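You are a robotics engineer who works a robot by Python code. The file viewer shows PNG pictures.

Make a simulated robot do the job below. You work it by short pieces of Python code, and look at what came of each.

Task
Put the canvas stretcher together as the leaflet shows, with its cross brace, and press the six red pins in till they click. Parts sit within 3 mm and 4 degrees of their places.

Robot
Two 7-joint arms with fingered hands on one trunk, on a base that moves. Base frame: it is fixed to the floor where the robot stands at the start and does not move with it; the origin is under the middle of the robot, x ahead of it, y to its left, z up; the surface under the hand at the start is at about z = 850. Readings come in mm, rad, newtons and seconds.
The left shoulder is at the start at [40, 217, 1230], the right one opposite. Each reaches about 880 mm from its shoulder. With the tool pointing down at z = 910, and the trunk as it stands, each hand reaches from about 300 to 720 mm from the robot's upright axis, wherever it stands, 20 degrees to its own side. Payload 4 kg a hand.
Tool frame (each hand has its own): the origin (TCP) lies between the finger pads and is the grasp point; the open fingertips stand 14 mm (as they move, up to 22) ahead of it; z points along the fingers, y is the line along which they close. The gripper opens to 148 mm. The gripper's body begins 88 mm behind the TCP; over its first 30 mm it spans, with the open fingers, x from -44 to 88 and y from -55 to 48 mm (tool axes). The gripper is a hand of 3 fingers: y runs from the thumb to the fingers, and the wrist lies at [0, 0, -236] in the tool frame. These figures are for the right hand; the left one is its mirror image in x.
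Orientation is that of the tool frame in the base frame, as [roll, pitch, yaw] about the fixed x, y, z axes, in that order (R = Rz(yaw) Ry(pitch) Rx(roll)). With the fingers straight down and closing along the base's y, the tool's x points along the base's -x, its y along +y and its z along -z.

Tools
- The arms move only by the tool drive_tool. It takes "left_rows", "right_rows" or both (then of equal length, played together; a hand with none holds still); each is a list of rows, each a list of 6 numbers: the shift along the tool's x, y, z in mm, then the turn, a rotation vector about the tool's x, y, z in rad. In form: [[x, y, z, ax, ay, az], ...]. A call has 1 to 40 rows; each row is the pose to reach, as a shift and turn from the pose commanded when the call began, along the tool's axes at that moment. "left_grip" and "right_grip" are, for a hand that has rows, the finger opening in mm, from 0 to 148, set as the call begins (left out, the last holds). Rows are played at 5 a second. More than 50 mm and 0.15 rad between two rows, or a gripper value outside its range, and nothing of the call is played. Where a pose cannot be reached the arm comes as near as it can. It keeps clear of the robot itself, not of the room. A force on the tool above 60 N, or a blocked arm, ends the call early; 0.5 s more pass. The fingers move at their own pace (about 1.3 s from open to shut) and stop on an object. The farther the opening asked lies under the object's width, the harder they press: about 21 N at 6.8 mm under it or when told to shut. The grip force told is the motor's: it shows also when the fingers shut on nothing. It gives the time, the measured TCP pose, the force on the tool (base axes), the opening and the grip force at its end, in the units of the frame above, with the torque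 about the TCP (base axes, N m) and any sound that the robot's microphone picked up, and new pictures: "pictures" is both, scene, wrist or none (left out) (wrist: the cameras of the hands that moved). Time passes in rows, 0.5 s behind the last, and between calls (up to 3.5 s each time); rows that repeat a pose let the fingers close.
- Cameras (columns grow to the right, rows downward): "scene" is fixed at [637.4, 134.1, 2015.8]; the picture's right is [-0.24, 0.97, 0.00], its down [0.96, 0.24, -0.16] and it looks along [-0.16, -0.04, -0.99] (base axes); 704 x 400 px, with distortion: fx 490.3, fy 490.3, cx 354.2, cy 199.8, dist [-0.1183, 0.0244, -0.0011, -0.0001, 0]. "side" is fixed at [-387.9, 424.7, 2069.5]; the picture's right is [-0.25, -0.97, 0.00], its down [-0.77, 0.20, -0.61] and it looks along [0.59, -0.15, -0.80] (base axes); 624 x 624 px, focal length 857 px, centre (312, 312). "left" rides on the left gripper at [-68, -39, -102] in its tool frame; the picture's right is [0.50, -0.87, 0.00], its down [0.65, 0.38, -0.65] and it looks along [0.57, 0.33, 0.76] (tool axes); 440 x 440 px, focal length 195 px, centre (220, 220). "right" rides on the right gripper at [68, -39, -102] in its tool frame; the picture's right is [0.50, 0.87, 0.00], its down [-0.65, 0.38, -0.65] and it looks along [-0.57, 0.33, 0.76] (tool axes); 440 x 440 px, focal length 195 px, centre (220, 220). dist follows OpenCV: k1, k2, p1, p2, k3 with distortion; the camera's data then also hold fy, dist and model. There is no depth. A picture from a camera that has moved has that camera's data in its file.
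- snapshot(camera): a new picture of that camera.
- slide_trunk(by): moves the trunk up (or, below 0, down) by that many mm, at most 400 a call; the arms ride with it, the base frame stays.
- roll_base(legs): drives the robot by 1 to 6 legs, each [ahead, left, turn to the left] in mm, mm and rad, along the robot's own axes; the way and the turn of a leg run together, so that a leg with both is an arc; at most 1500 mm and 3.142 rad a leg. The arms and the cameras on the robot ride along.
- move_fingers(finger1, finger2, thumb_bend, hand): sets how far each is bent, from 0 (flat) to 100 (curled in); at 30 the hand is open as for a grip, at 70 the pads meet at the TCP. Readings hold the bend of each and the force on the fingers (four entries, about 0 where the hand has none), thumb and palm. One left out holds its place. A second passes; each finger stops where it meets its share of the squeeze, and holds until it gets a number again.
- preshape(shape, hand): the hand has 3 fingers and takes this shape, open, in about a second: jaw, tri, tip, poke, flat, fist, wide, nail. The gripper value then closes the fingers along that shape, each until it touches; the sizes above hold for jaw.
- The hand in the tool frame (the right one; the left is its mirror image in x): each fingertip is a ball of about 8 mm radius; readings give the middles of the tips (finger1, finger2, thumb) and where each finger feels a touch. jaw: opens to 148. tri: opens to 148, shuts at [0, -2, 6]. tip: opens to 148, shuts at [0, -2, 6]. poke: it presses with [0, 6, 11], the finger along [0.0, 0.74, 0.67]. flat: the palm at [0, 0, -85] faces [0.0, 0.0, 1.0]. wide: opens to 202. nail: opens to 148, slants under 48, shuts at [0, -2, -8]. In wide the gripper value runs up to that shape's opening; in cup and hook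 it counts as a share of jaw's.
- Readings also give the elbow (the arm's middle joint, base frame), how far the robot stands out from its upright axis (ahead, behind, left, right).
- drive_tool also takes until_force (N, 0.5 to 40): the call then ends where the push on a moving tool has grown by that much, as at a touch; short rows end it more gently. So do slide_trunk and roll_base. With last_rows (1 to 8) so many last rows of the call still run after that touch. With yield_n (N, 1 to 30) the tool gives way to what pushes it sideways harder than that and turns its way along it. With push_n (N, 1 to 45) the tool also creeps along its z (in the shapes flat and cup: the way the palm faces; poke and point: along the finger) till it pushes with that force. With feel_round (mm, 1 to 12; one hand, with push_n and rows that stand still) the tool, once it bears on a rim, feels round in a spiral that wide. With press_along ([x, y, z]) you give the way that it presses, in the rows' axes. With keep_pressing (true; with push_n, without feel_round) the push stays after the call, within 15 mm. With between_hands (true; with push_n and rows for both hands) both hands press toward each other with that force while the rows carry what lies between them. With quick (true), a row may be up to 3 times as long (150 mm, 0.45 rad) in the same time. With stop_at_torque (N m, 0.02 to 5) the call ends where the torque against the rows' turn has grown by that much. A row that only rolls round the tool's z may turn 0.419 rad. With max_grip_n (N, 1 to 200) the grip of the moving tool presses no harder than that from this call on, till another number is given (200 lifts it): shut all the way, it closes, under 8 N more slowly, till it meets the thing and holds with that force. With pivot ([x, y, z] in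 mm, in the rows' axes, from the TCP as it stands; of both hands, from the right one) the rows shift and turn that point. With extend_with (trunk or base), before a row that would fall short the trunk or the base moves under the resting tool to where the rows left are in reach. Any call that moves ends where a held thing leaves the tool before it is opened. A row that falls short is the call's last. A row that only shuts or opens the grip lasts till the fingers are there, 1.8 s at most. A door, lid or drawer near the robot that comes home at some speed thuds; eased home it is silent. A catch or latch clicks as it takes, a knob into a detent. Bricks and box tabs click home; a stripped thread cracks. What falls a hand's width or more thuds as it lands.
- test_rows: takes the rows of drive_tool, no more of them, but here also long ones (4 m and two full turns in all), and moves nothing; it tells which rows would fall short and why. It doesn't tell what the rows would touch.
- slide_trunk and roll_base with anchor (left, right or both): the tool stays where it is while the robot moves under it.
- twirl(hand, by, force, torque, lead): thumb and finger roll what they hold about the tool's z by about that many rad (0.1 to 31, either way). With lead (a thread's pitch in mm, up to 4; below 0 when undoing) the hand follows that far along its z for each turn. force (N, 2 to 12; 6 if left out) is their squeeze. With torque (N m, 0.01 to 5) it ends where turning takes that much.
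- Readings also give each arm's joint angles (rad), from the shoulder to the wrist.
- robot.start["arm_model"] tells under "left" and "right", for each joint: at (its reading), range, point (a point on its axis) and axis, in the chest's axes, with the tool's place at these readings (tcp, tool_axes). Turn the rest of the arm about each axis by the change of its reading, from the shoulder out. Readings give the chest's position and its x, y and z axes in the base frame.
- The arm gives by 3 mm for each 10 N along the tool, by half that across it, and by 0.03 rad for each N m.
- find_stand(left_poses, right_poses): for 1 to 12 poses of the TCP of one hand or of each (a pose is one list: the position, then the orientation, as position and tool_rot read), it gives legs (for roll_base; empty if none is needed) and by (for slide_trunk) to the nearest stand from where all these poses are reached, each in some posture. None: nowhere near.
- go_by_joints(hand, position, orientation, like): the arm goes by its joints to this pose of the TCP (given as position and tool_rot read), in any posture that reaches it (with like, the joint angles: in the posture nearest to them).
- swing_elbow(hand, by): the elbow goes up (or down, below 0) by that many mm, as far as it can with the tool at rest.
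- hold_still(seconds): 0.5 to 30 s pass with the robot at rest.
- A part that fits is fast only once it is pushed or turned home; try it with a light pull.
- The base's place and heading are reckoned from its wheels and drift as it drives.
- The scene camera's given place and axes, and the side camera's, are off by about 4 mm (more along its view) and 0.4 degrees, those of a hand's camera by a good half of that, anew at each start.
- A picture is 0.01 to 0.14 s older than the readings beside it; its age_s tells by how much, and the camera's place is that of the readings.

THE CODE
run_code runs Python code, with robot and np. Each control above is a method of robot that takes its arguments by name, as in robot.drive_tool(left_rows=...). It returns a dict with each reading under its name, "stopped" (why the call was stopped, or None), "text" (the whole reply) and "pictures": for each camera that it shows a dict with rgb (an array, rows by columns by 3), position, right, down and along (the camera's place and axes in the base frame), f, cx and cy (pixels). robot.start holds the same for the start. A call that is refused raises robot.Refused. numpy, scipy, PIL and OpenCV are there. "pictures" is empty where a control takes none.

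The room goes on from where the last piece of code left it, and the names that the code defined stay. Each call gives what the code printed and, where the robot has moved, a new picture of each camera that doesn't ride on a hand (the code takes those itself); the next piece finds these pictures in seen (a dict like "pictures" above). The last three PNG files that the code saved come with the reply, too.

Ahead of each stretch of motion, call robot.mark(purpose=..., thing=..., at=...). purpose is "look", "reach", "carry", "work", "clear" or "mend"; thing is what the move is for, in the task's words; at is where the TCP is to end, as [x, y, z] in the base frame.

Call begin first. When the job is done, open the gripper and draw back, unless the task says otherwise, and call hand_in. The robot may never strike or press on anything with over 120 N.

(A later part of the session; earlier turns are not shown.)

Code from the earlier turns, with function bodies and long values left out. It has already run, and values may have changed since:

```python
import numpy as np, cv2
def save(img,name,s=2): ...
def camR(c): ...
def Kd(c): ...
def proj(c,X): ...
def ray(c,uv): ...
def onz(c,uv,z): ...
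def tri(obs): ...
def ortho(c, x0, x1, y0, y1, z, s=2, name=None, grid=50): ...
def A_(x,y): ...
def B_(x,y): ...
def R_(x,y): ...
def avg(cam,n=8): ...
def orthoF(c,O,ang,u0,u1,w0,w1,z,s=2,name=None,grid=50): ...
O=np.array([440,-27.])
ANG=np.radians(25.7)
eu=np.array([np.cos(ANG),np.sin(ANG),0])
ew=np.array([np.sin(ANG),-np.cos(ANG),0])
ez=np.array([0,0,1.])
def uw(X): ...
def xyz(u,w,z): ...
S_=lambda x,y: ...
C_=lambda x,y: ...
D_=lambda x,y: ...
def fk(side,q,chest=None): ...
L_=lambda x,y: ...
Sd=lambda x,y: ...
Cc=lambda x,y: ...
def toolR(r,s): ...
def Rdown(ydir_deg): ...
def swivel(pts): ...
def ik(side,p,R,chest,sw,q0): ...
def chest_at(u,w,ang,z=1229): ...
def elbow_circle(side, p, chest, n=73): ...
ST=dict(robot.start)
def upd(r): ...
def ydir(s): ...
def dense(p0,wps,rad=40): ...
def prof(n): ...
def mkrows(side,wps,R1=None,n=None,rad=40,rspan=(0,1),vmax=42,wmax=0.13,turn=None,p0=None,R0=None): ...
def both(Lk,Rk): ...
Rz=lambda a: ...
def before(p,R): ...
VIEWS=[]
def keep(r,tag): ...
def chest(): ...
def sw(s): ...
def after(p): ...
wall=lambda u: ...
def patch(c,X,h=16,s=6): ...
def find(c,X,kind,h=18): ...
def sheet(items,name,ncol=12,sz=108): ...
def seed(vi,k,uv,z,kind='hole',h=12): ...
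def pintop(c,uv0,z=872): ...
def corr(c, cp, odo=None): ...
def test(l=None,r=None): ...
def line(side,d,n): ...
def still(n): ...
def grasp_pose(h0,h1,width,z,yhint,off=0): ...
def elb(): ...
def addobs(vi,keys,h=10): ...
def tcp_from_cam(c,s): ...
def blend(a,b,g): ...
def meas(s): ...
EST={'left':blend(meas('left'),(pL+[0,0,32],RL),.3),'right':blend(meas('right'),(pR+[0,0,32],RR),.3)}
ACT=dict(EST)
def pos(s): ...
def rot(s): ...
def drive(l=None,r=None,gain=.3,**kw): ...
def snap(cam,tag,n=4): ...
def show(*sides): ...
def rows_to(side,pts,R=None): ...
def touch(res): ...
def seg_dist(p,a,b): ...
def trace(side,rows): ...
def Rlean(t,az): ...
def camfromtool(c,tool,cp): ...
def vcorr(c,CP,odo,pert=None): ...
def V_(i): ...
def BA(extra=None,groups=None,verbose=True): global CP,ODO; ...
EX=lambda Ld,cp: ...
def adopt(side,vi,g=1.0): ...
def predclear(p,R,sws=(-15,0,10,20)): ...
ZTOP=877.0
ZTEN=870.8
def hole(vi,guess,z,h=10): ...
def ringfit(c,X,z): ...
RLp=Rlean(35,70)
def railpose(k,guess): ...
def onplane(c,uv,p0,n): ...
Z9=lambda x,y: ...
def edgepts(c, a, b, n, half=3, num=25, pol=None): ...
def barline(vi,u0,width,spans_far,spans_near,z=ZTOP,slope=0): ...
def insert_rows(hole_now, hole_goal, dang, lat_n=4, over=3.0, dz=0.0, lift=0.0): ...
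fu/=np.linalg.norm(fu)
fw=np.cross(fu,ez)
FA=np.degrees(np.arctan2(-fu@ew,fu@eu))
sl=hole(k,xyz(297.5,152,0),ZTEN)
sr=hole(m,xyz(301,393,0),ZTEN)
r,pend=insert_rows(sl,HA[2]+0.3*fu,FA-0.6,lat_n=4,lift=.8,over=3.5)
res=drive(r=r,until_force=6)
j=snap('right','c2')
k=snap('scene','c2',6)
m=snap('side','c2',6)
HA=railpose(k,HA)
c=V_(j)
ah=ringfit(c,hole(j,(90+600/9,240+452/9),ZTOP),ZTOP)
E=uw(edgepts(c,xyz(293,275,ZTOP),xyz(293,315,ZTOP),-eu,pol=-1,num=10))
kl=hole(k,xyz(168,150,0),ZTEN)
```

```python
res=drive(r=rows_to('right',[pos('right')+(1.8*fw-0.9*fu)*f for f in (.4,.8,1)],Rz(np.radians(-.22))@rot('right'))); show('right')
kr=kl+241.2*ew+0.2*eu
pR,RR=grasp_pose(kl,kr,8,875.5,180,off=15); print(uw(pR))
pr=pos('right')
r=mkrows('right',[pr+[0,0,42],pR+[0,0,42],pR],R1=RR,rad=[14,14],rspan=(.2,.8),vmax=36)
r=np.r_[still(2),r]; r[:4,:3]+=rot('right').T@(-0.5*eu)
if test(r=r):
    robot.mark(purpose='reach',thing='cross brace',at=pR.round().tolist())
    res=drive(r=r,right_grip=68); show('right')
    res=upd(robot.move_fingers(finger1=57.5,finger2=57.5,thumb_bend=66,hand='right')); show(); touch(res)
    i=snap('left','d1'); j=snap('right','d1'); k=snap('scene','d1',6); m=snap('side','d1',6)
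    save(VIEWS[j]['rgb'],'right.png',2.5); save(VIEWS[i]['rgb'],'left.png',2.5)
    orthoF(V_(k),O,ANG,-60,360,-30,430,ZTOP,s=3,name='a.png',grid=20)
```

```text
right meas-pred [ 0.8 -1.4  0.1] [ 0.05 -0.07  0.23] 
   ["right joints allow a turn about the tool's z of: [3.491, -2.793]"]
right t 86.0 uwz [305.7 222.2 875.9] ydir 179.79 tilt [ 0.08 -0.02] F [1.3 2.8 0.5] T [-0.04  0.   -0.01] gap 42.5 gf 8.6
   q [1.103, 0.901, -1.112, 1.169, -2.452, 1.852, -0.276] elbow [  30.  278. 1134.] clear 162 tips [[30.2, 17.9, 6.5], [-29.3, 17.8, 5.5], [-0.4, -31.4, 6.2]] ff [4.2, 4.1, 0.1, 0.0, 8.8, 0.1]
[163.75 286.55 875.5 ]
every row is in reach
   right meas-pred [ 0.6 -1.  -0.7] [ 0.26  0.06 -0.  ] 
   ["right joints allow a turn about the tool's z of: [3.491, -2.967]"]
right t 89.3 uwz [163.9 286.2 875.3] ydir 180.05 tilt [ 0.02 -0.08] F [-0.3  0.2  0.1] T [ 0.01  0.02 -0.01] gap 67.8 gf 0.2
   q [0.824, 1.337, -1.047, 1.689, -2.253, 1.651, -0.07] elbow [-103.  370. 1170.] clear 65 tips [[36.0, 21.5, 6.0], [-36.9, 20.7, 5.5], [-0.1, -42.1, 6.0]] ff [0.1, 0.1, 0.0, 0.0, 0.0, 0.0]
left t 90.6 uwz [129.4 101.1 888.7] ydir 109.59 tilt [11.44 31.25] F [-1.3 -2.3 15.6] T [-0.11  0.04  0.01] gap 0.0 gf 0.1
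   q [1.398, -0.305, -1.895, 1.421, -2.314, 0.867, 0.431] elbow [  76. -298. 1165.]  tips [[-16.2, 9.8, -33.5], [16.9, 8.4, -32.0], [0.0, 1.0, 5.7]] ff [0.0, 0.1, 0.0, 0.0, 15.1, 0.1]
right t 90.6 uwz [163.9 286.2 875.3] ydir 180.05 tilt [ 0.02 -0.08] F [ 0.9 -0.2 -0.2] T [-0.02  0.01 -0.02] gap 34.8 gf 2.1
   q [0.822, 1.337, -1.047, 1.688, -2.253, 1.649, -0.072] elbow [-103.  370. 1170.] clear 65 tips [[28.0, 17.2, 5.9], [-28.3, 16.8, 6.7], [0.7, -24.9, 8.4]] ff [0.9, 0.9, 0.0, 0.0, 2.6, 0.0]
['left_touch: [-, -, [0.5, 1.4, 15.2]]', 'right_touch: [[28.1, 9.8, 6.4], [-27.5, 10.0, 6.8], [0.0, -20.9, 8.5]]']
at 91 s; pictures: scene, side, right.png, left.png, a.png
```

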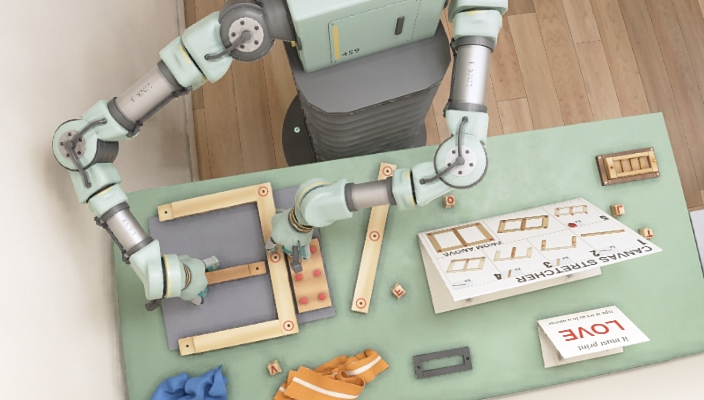

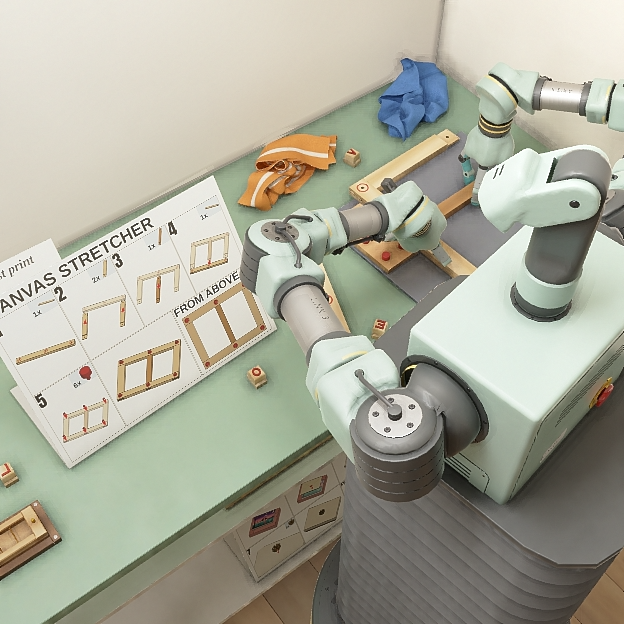

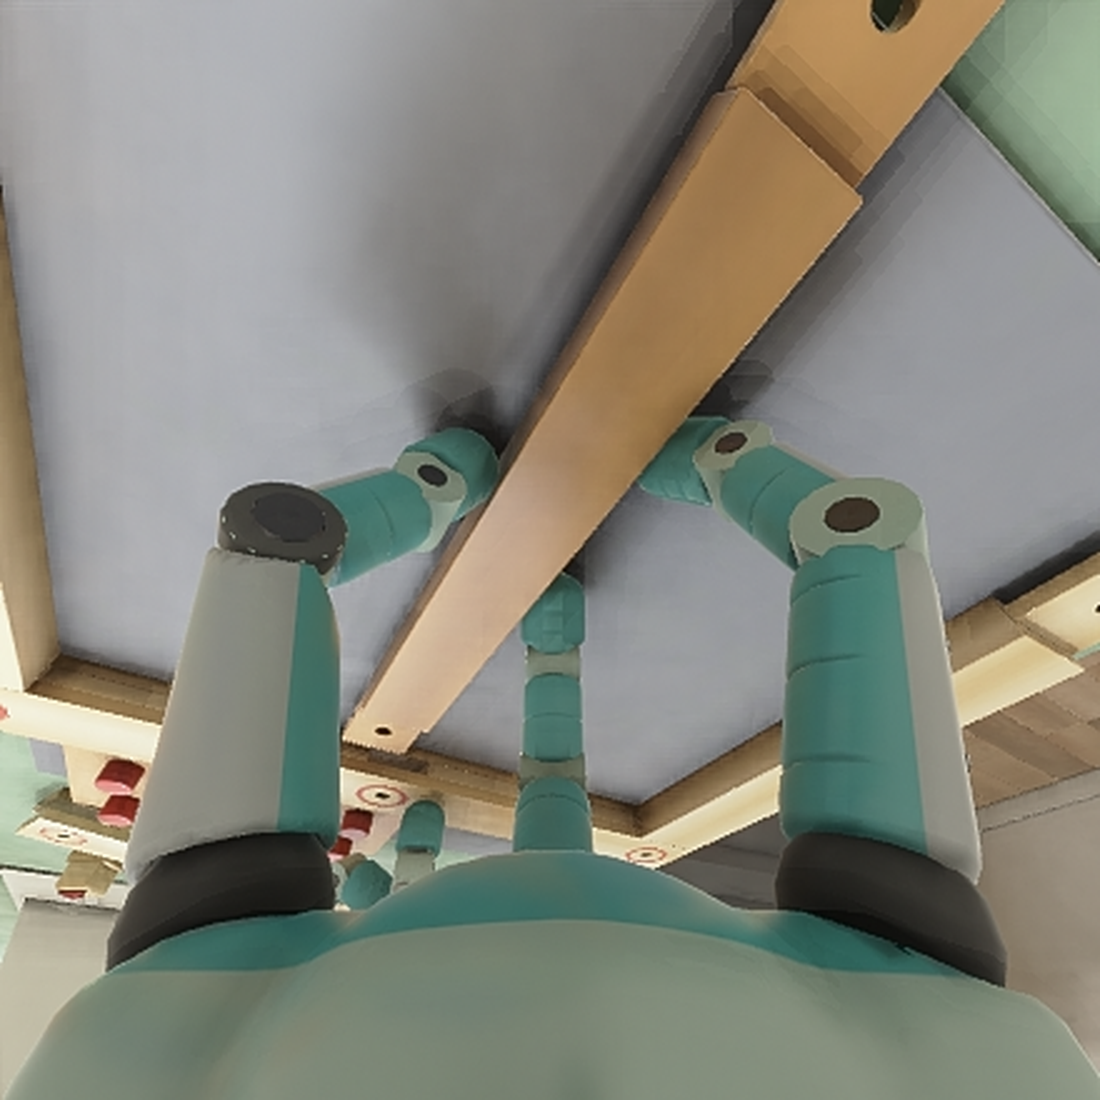

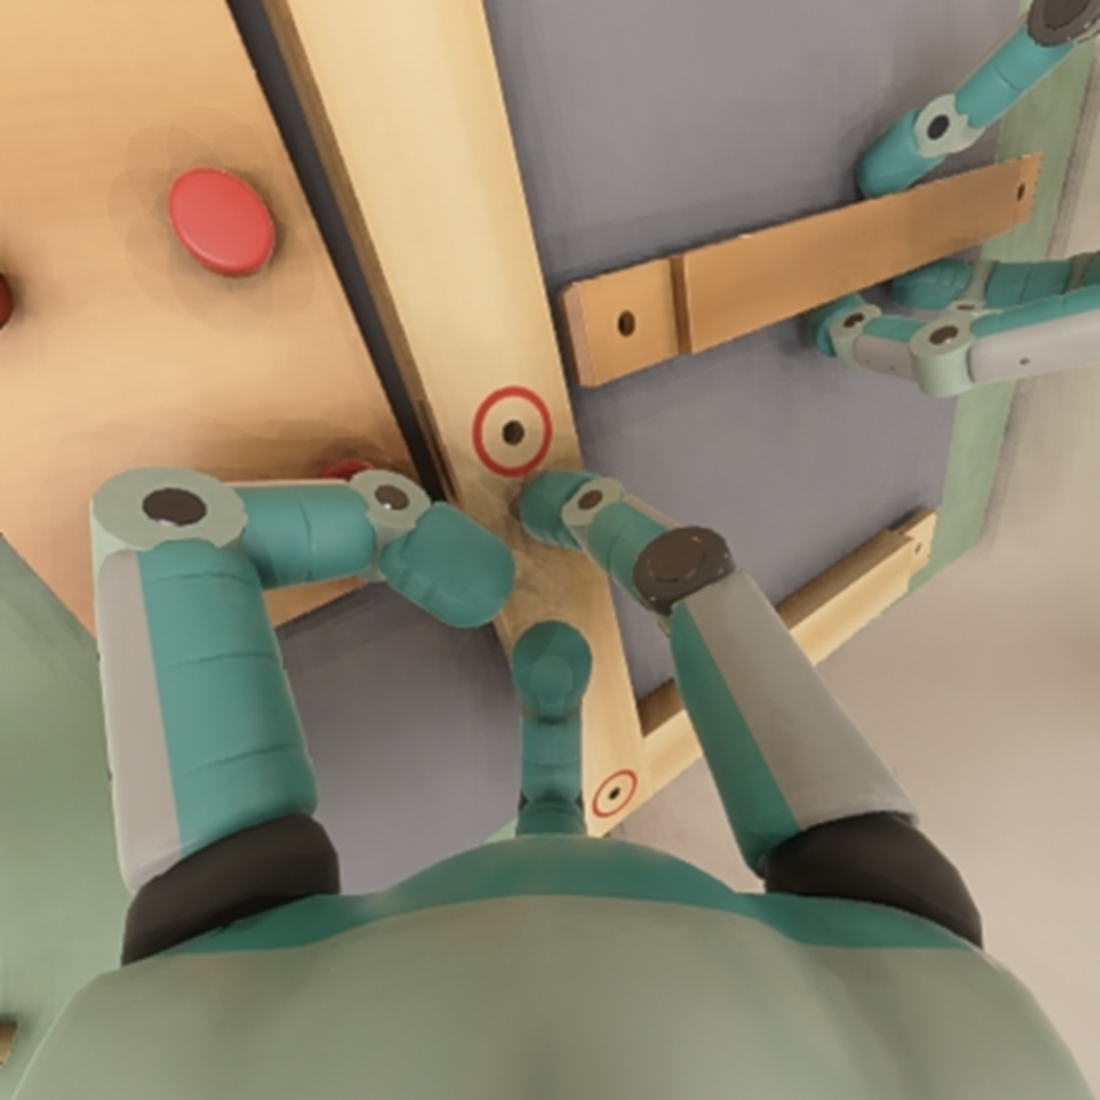

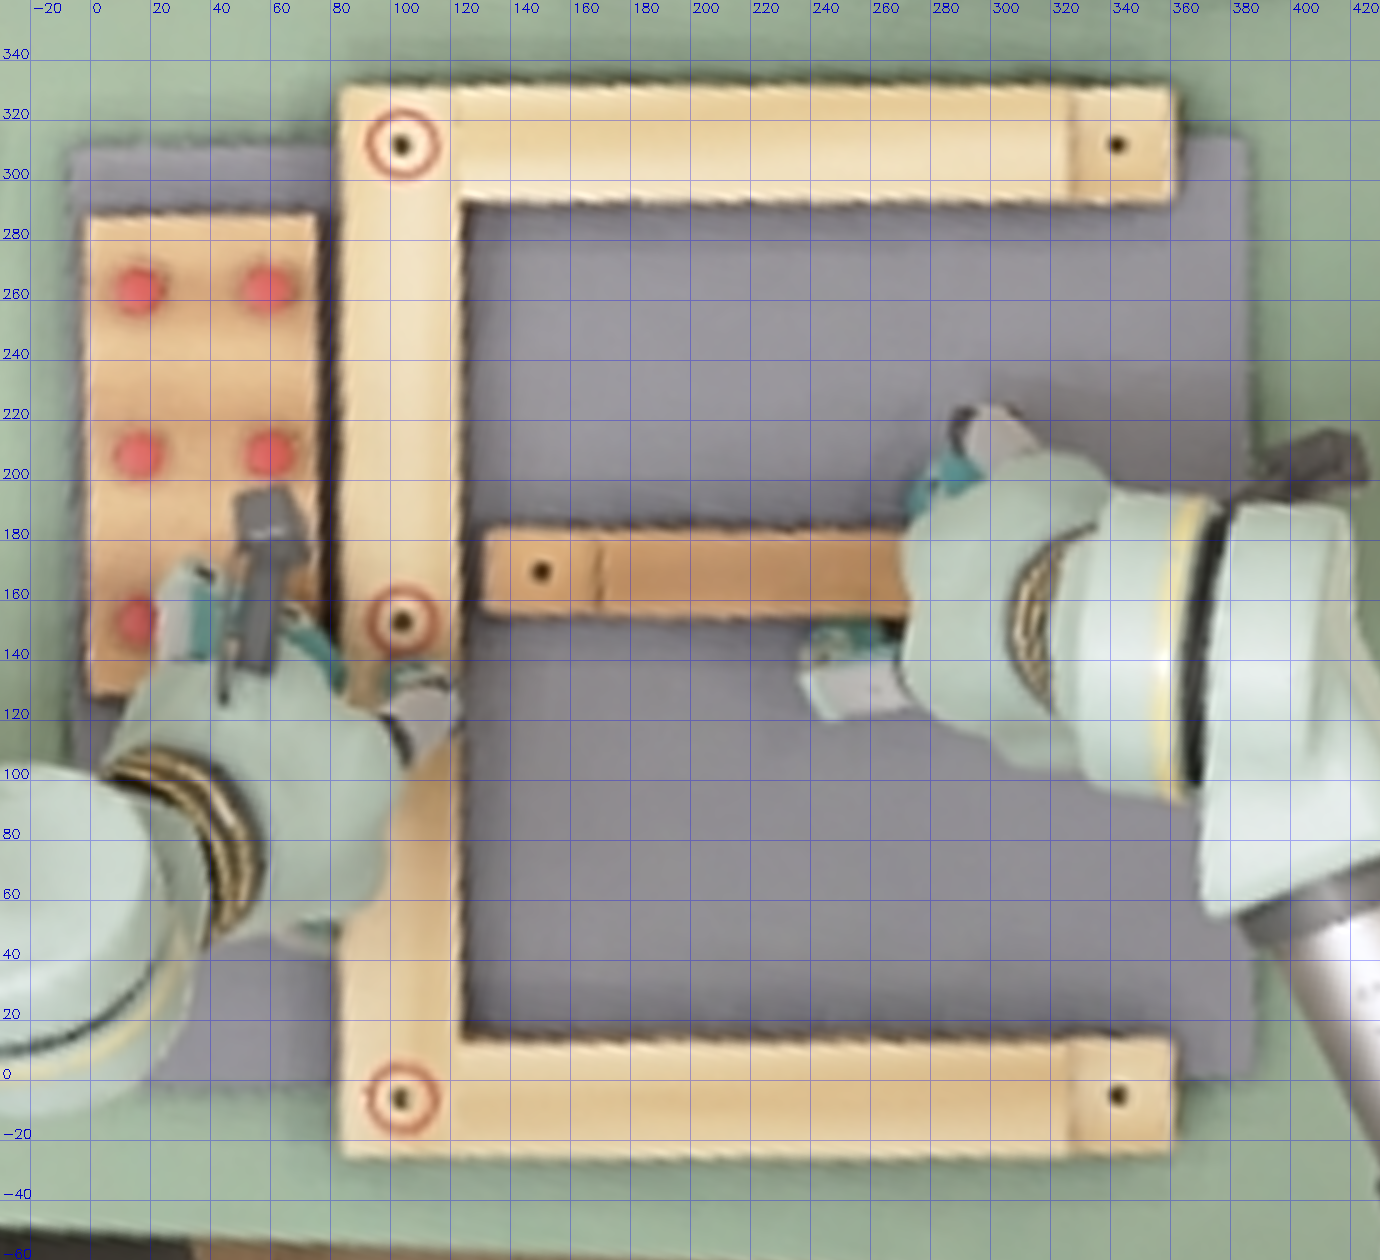

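```python
res=upd(robot.hold_still(seconds=0.6)); show('right'); touch(res); print(ST['right_bend'])
if ST['right_finger_force']<5:
    res=upd(robot.move_fingers(thumb_bend=69,hand='right')); show('right'); touch(res); print(ST['right_bend'])
i=snap('left','d2'); j=snap('right','d2'); k=snap('scene','d2',6)
HA=railpose(k,HA); fu=(HA[2]-HA[0]); fu/=np.linalg.norm(fu); fw=np.cross(fu,ez); FA=np.degrees(np.arctan2(-fu@ew,fu@eu)); print('rail angle (ccw)',FA)
for g in [(-6,345),(312,345),(168,151)]: print(uw(hole(k,xyz(*g,0),ZTEN)))
rr_,rad=ringfit(V_(i),HA[1],ZTOP); print('left cam ring',uw(rr_),rad,'brace',uw(hole(i,xyz(168,151,0),ZTEN)),uw(hole(i,R_(1020,192),ZTEN)))
pos_w=151; barline(j,168.5,28.5,[(185,240)],[(185,235),(335,365)])
```

```text
right t 91.2 uwz [163.9 286.2 875.3] ydir 180.05 tilt [ 0.02 -0.08] F [0.4 0.3 0.2] T [-0.02  0.    0.01] gap 33.1 gf 7.7
   q [0.824, 1.337, -1.047, 1.691, -2.253, 1.649, -0.07] elbow [-101.  370. 1167.] clear 65 tips [[28.0, 17.2, 5.9], [-27.9, 17.1, 6.0], [-0.3, -21.5, 8.5]] ff [4.2, 3.4, 0.0, 0.0, 8.2, 0.0]
['left_touch: [-, -, [1.2, 0.4, 15.4]]', 'right_touch: [[28.3, 11.3, 5.7], [-28.0, 11.1, 6.7], [-0.6, -16.9, 8.0]]']
[57.0, 56.0, 64.0]
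  ring [ -6.17 103.36] [ -6.16 104.14] 10.61
  ring [152.62 103.86] [152.84 104.11] 10.5
  ring [311.79 103.64] [311.96 104.11] 10.77
rail angle (ccw) -0.021811221176587976
[ -6.4  344.76 870.8 ]
[312.22 344.52 870.8 ]
[167.08 151.32 870.8 ]
left cam ring [151.51 103.89 877.  ] 10.750913325191183 brace [165.62 151.77 870.8 ] [166.12 393.91 870.8 ]
  edge 1 180.22 deg 0.06 rms 0.03
  edge -1 152.59 deg -0.04 rms 0.13
at 91 s; pictures: scene, side
```

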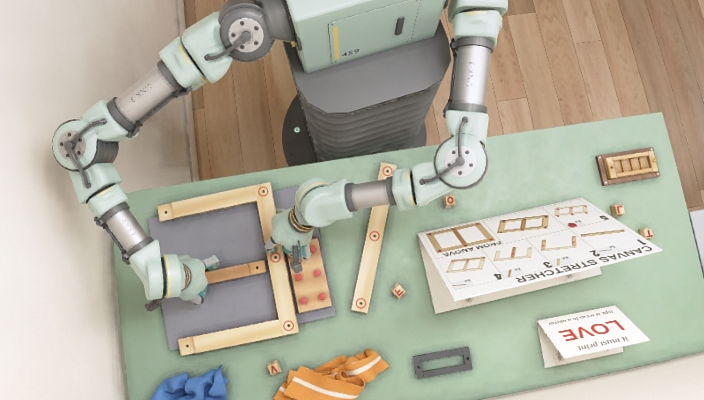

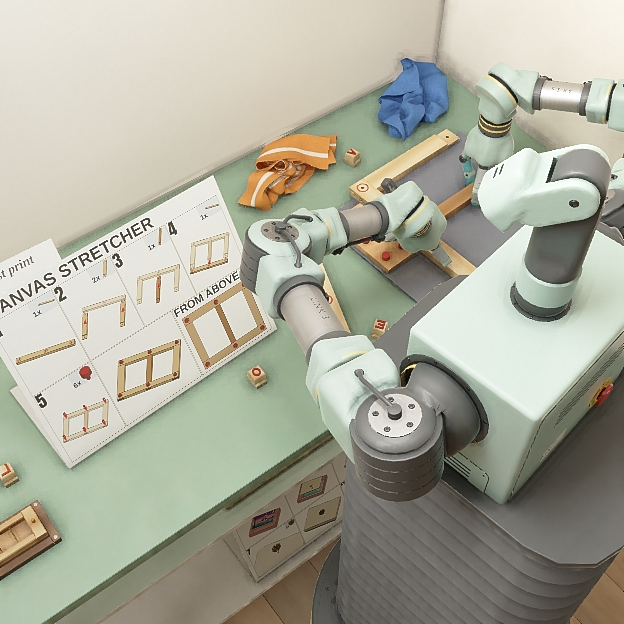

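```python
kl=hole(k,xyz(168,151,0),ZTEN)
r,pend=insert_rows(kl,HA[1]+0.1*fu,FA-0.05,lat_n=4,lift=.6,over=3.5); print(len(r),uw(pend))
if test(r=r):
    robot.mark(purpose='work',thing='cross brace into the first rail',at=pend.round().tolist())
    res=drive(r=r,until_force=6); show(); touch(res)
    i=snap('left','d3'); j=snap('right','d3'); k=snap('scene','d3',6)
    save(VIEWS[i]['rgb'],'left.png',2.5)
    orthoF(V_(k),O,ANG,-60,360,-30,430,ZTOP,s=3,name='a.png',grid=20)
    orthoF(V_(i),O,ANG,125,190,70,200,ZTOP,s=10,name='b.png',grid=10)
    pos_w=104; barline(j,152.7,28.3,[(135,190)],[(135,185),(290,320)])
```

```text
26 [149.52 238.91 875.3 ]
every row is in reach
   right meas-pred [-0.4  0.5 -0.8] [ 0.03 -0.04 -0.05] 
   ["right joints allow a turn about the tool's z of: [3.316, -3.142]"]
left t 96.7 uwz [129.4 101.1 888.7] ydir 109.59 tilt [11.44 31.25] F [-0.  -2.7 16.1] T [-0.08  0.02 -0.02] gap 0.0 gf 0.1
   q [1.398, -0.305, -1.895, 1.424, -2.318, 0.867, 0.435] elbow [  76. -298. 1165.]  tips [[-16.2, 9.8, -33.5], [16.9, 8.4, -32.0], [-0.1, 0.5, 5.9]] ff [0.0, 0.0, 0.0, 0.0, 15.5, 0.0]
right t 96.7 uwz [149.6 235.9 874.8] ydir 179.96 tilt [ 0.03 -0.08] F [ 1.1  2.6 -1. ] T [-0.01 -0.   -0.05] gap 33.7 gf 7.9
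   q [0.81, 1.318, -1.049, 1.857, -2.316, 1.686, 0.099] elbow [ -94.  370. 1164.] clear 66 tips [[28.5, 17.9, 6.1], [-27.9, 17.1, 6.0], [-0.3, -21.5, 8.5]] ff [3.7, 4.0, 0.0, 0.0, 8.3, 0.0]
['left_touch: [-, -, [1.3, 0.4, 14.5]]', 'right_touch: [[28.4, 11.3, 6.1], [-27.9, 11.3, 6.1], [0.6, -15.8, 8.1]]']
  edge 1 166.96 deg -0.75 rms 0.73
  edge -1 139.25 deg -0.6 rms 0.06
at 97 s; pictures: scene, side, left.png, a.png, b.png
```

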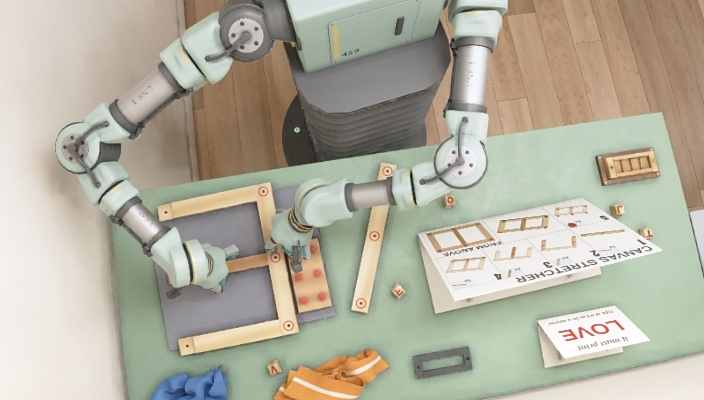

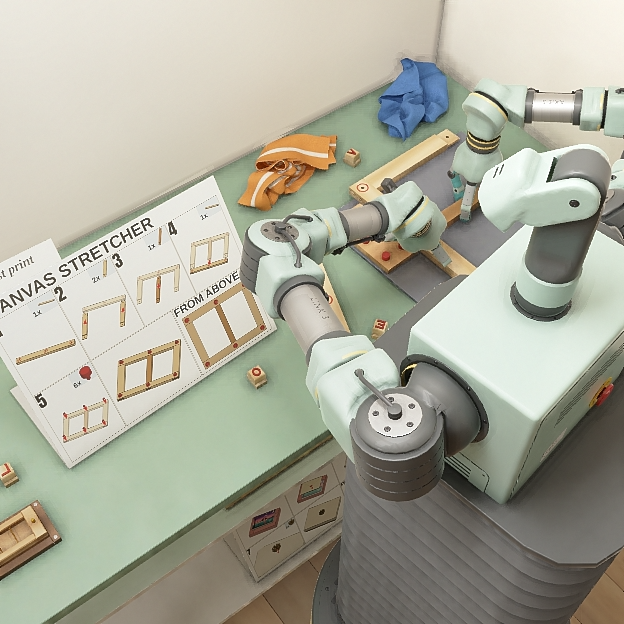

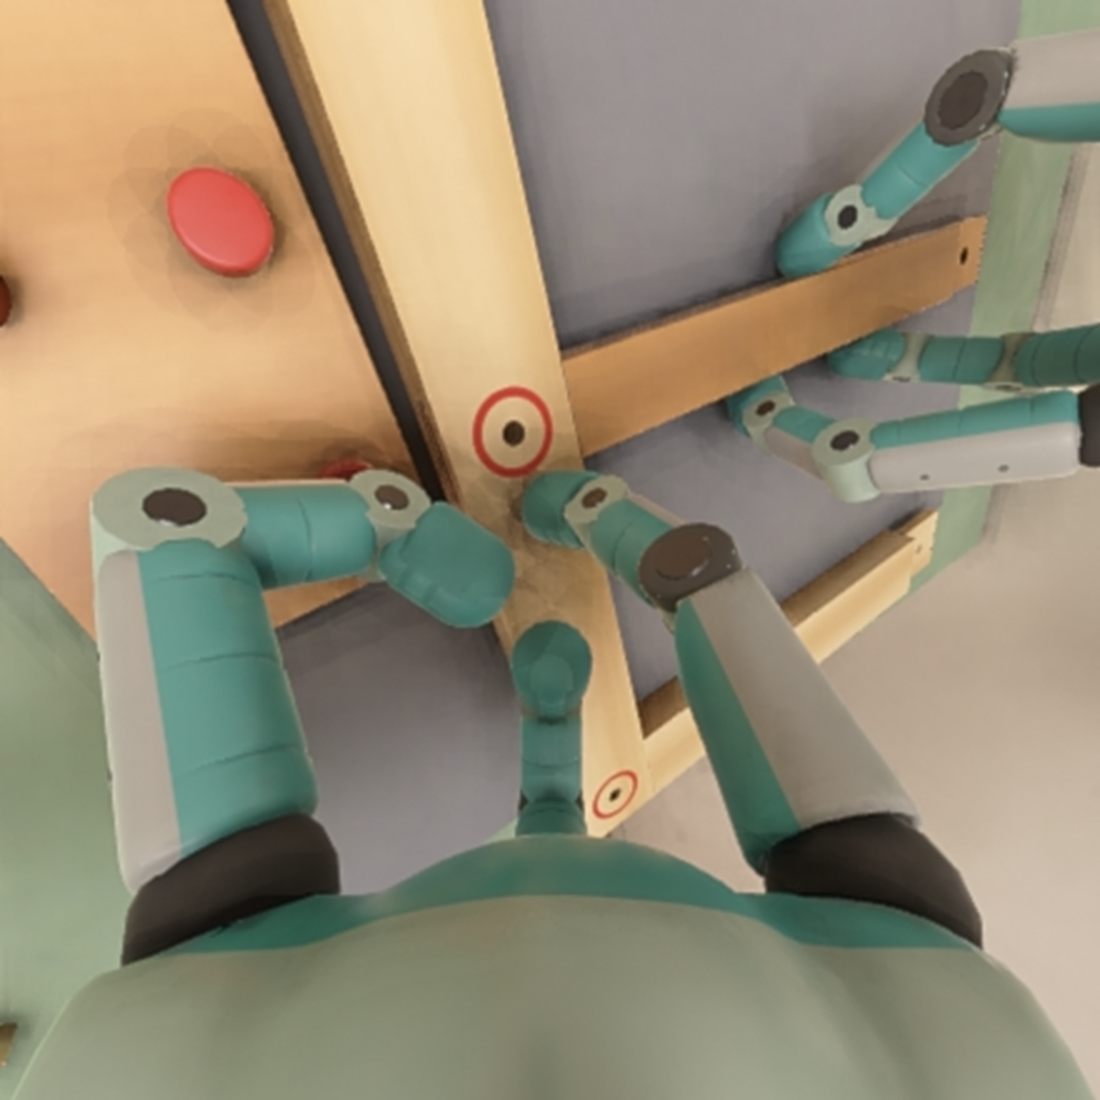

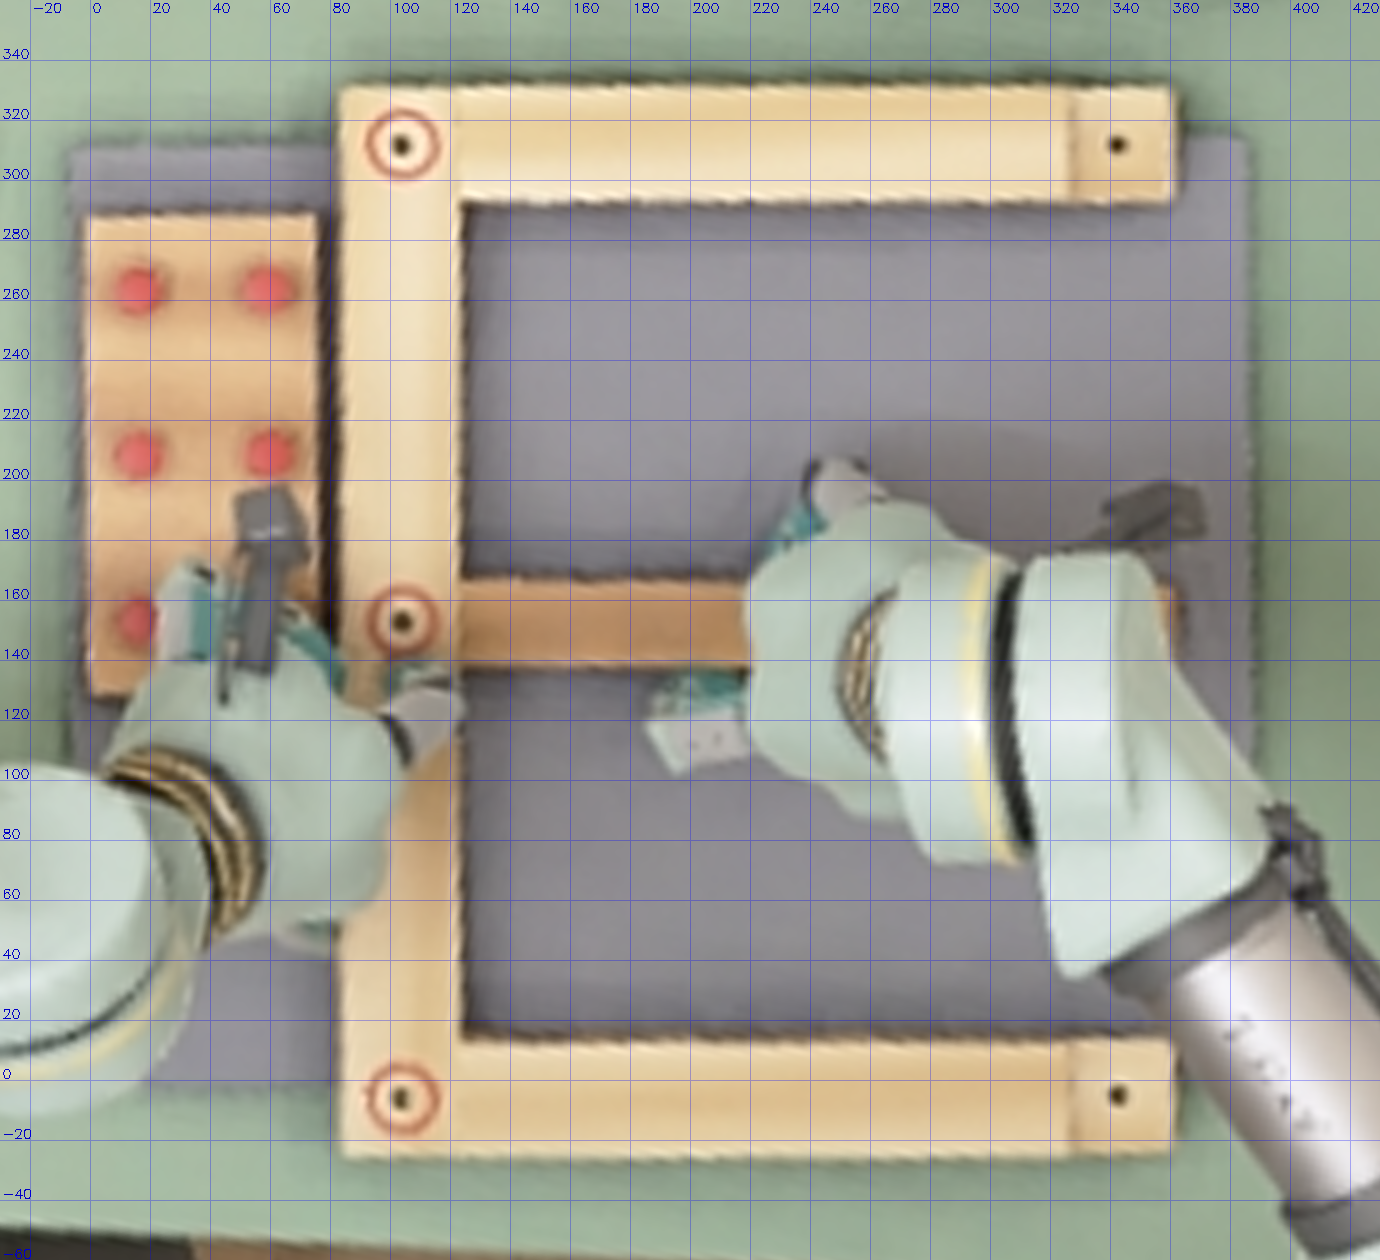

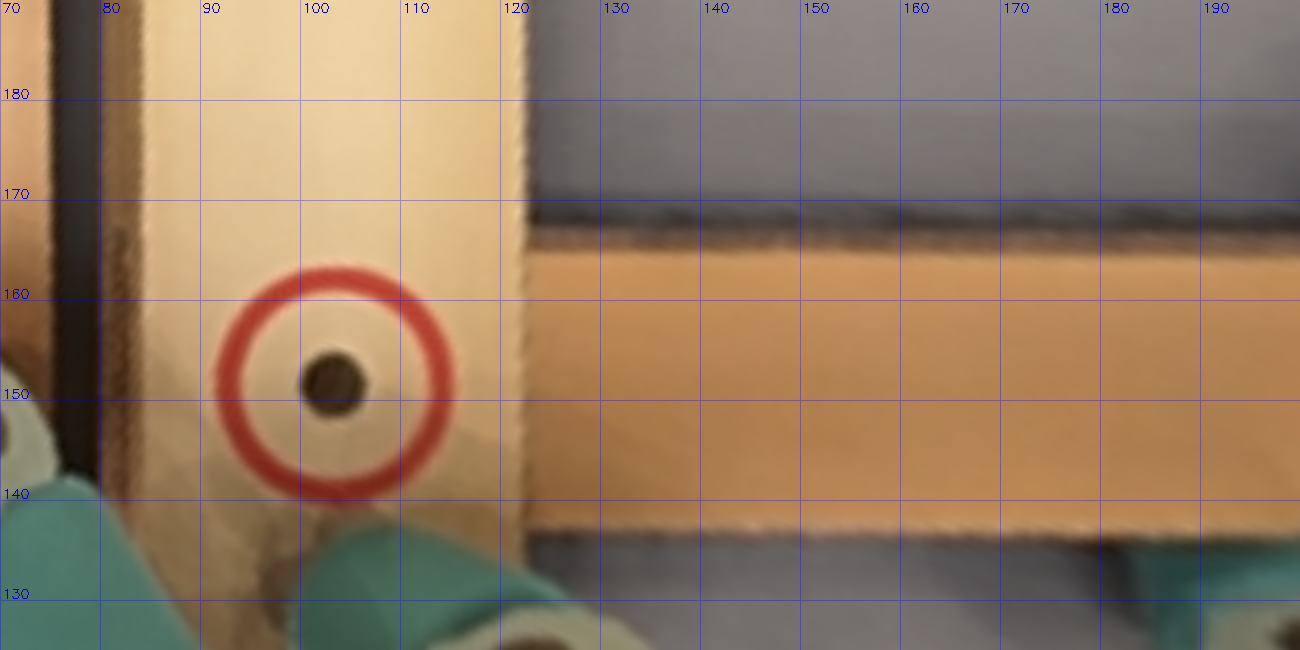

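```python
print(uw(hole(i,R_(964,257),ZTEN)), uw(ringfit(V_(i),HA[1],ZTOP)[0]))
res=drive(r=rows_to('right',[pos('right')+(0.8*fw+1.3*fu)*f for f in (.4,.8,1)],Rz(np.radians(.35))@rot('right'))); show('right')
i=snap('left','d4'); j=snap('right','d4')
print(uw(hole(i,R_(964,255),ZTEN)), uw(ringfit(V_(i),HA[1],ZTOP)[0]))
pos_w=104; barline(j,152.7,28.3,[(135,190)],[(135,185),(290,320)])
HB=railpose(k,[onz(V_(k),p,869.2) for p in [(386,170),(373,236),(360,302)]]) if False else None
ZB=869.2
HB=[ringfit(V_(k),hole(k,p,ZB,h=14),ZB)[0] for p in [(386,170),(373,236),(360,302)]]
print([uw(h).round(1) for h in HB])
```

```text
[148.89 345.48 870.8 ] [151.45 103.48 877.  ]
   right meas-pred [0.  1.  0.3] [ 0.06 -0.13  0.19] 
   ["right joints allow a turn about the tool's z of: [3.316, -3.142]"]
right t 97.7 uwz [150.7 237.1 874.8] ydir 180.37 tilt [ 0.07 -0.08] F [-0.2  3.  -1.1] T [-0.06  0.05 -0.03] gap 33.7 gf 8.0
   q [0.815, 1.314, -1.051, 1.85, -2.318, 1.691, 0.086] elbow [ -94.  368. 1163.] clear 67 tips [[28.5, 17.9, 6.1], [-27.9, 17.1, 6.0], [-0.3, -21.5, 8.5]] ff [3.8, 4.5, 0.0, 0.0, 7.9, 0.0]
[151.78 345.75 870.8 ] [151.59 103.36 877.  ]
  edge 1 166.68 deg -0.15 rms 0.92
  edge -1 139.16 deg -0.12 rms 0.08
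[array([   5. , -195.2,  869.2]), array([ 150.9, -131.7,  869.2]), array([296.6, -68.2, 869.2])]
at 98 s; pictures: scene, side
```

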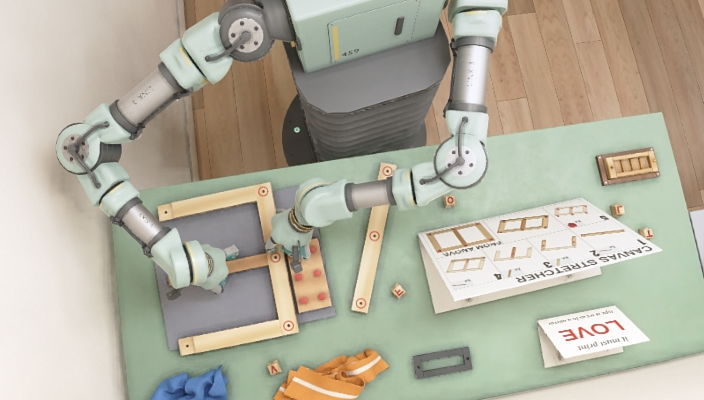

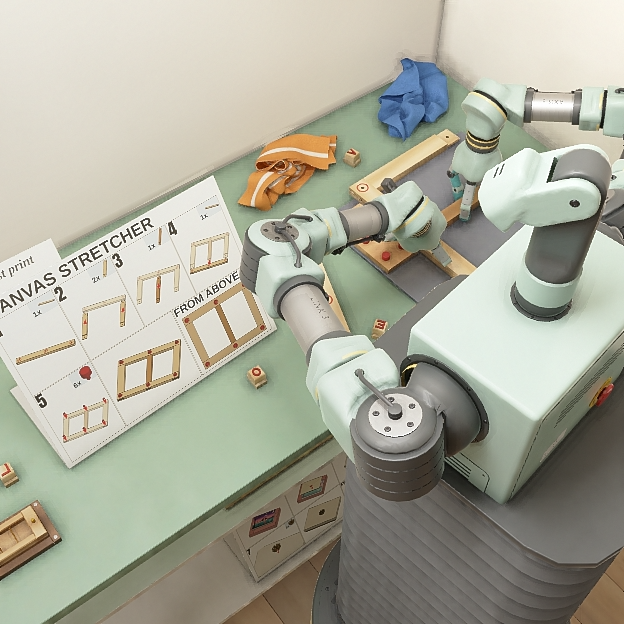

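```python
pR,RR=grasp_pose(HB[0],HB[2],38.3,875.6-7.85,66); pR=pR-1.0*RR[:,1]; print(uw(pR))
EST['left']=(ACT['left'][0]-ACT['left'][1]@((ACT['left'][1].T@np.array(ST['left_ft_force']))*np.array([.15,.15,.3])),ACT['left'][1])
pr=pos('right'); pl=pos('left'); print(uw(pl))
pLw=xyz(85,-285,975)
n=24
r=mkrows('right',[pr+[0,0,60],pR+[0,0,75],pR],R1=RR,rad=[22,28],rspan=(.08,.86),n=n,turn=-1)
l=mkrows('left',[pl+[0,0,65],pLw],R1=RLp,rad=25,n=n-4)
r=np.r_[still(2),r]; r[:4,:3]+=rot('right').T@(-0.4*eu); l=np.r_[l,np.repeat(l[-1:],6,0)]
print(np.abs(np.diff(r[:,5])).max(),np.linalg.norm(np.diff(r[:,:3],axis=0),axis=1).max(),np.linalg.norm(np.diff(l[:,:3],axis=0),axis=1).max())
for (p,R),(p2,R2) in zip(trace('left',l),trace('right',r)): print(uw(p).round(),uw(p2).round(),round(np.linalg.norm(p-p2)))
test(l,r)
print(ik('right',pR,RR,chest(),-10,np.array(ST['right_joint angles'])+np.r_[0,0,0,0,0,0,2.5])[:2])
```

```text
[ 154.03 -139.08  867.75]
[129.93 102.67 884.62]
0.13127636302441537 25.334143647582668 27.647216445265787
[130. 103. 889.] [150. 237. 875.] 136
[130. 103. 901.] [150. 237. 875.] 138
[130. 103. 919.] [150. 237. 879.] 141
[129.  98. 942.] [150. 237. 888.] 151
[127.  73. 952.] [151. 237. 902.] 172
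[123.  46. 953.] [151. 236. 922.] 194
[120.  18. 955.] [151. 219. 935.] 204
[117.  -9. 957.] [151. 194. 936.] 207
[114. -37. 959.] [151. 169. 937.] 210
[111. -64. 961.] [152. 143. 937.] 212
[107. -91. 962.] [152. 118. 938.] 215
[ 104. -119.  964.] [152.  93. 938.] 218
[ 101. -146.  966.] [152.  67. 939.] 221
[  98. -174.  968.] [152.  42. 939.] 224
[  95. -201.  969.] [153.  17. 940.] 227
[  92. -228.  971.] [153.  -9. 940.] 230
[  89. -251.  973.] [153. -34. 941.] 229
[  87. -269.  974.] [153. -59. 941.] 223
[  86. -281.  975.] [154. -85. 942.] 210
[  85. -285.  975.] [ 154. -110.  942.] 191
[  85. -285.  975.] [ 154. -133.  935.] 172
[  85. -285.  975.] [ 154. -139.  913.] 173
[  85. -285.  975.] [ 154. -139.  894.] 181
[  85. -285.  975.] [ 154. -139.  880.] 187
[  85. -285.  975.] [ 154. -139.  871.] 192
[  85. -285.  975.] [ 154. -139.  868.] 194
every row is in reach
(array([ 1.2 ,  0.45, -1.49,  1.85, -2.54,  1.92,  2.85]), np.float64(1.627681572718394e-05))
at 98 s; pictures: scene, side
```

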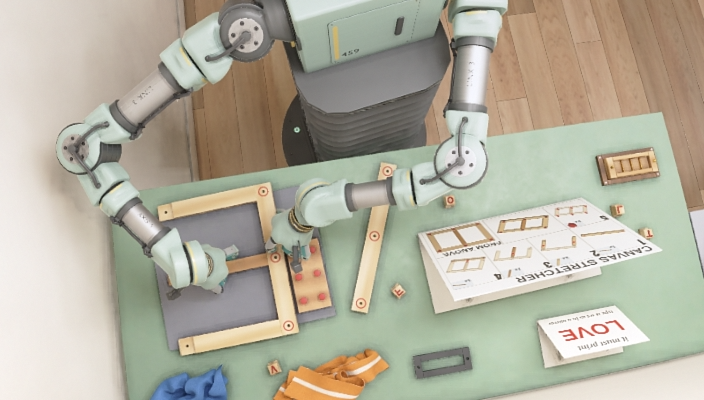

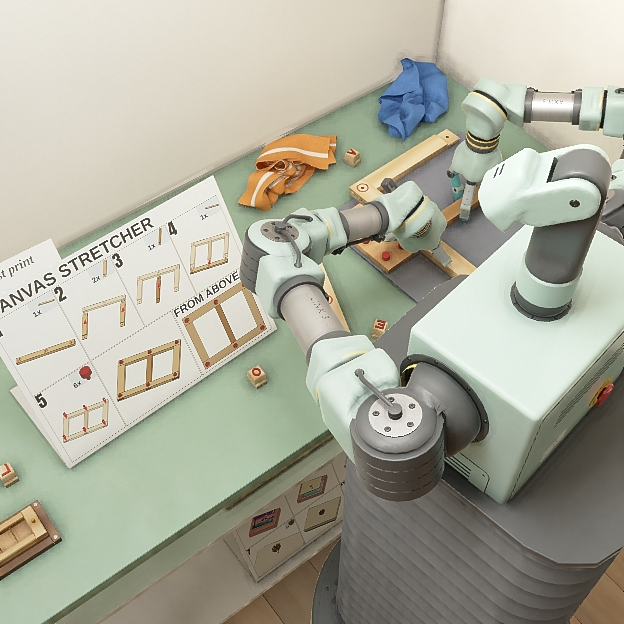

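```python
robot.mark(purpose='reach',thing='second rail',at=pR.round().tolist())
res=drive(l,r,right_grip=72); show()
j0=snap('right','e0'); print(uw(ringfit(V_(j0),HB[1],ZB)[0]),ringfit(V_(j0),HB[1],ZB)[1])
res=upd(robot.move_fingers(finger1=57,finger2=57,thumb_bend=62,hand='right')); show('right'); touch(res)
j=snap('right','e1'); k=snap('scene','e1',6)
save(VIEWS[j]['rgb'],'right.png',2.5)
orthoF(V_(k),O,ANG,-60,360,-30,430,ZTOP,s=3,name='a.png',grid=20)
```

```text
left meas-pred [-2.6 -2.5 -1. ] [ 0.22  0.32 -0.01] RESET
   right meas-pred [-0.7  0.1  1. ] [-0.    0.19  0.08] 
   ["left joints allow a turn about the tool's z of: [3.84, -4.014]", "right joints allow a turn about the tool's z of: [0.349, -6.283]"]
left t 104.0 uwz [  82.4 -287.5  974. ] ydir 110.04 tilt [11.07 30.61] F [-0.2  1.  -0.1] T [-0.01 -0.04  0.03] gap 0.0 gf 0.1
   q [1.749, 0.803, -2.049, 2.375, -2.175, 0.771, 0.188] elbow [ -26. -670. 1269.]  tips [[-16.2, 9.8, -33.5], [16.9, 8.4, -32.0], [-0.1, 0.5, 5.9]] ff [0.0, 0.0, 0.0, 0.0, 0.0, 0.1]
right t 104.0 uwz [ 153.8 -139.   868. ] ydir 66.48 tilt [-0.05 -0.02] F [-0.   0.3 -0.1] T [-0.03 -0.01  0.  ] gap 72.3 gf 0.1
   q [1.056, 0.447, -1.293, 1.897, -2.758, 2.168, 2.672] elbow [  88.  133. 1067.] clear 310 tips [[37.1, 22.6, 5.6], [-38.6, 21.3, 5.8], [0.1, -43.9, 5.8]] ff [0.1, 0.0, 0.0, 0.1, 0.1, 0.0]
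[ 150.55 -132.68  869.2 ] 10.669258005703583
right t 105.3 uwz [ 153.8 -139.   868. ] ydir 66.48 tilt [-0.05 -0.02] F [ 0.1  0.6 -0.1] T [0.04 0.01 0.01] gap 42.3 gf 7.1
   q [1.056, 0.447, -1.293, 1.897, -2.758, 2.168, 2.672] elbow [  88.  133. 1067.] clear 310 tips [[28.2, 19.8, 6.9], [-28.4, 19.0, 6.6], [-0.1, -30.2, 6.6]] ff [3.6, 3.6, 0.0, 0.1, 7.6, 0.0]
['right_touch: [[28.8, 12.8, 5.9], [-29.5, 12.0, 5.9], [-1.3, -25.3, 5.3]]']
at 105 s; pictures: scene, side, right.png, a.png
```

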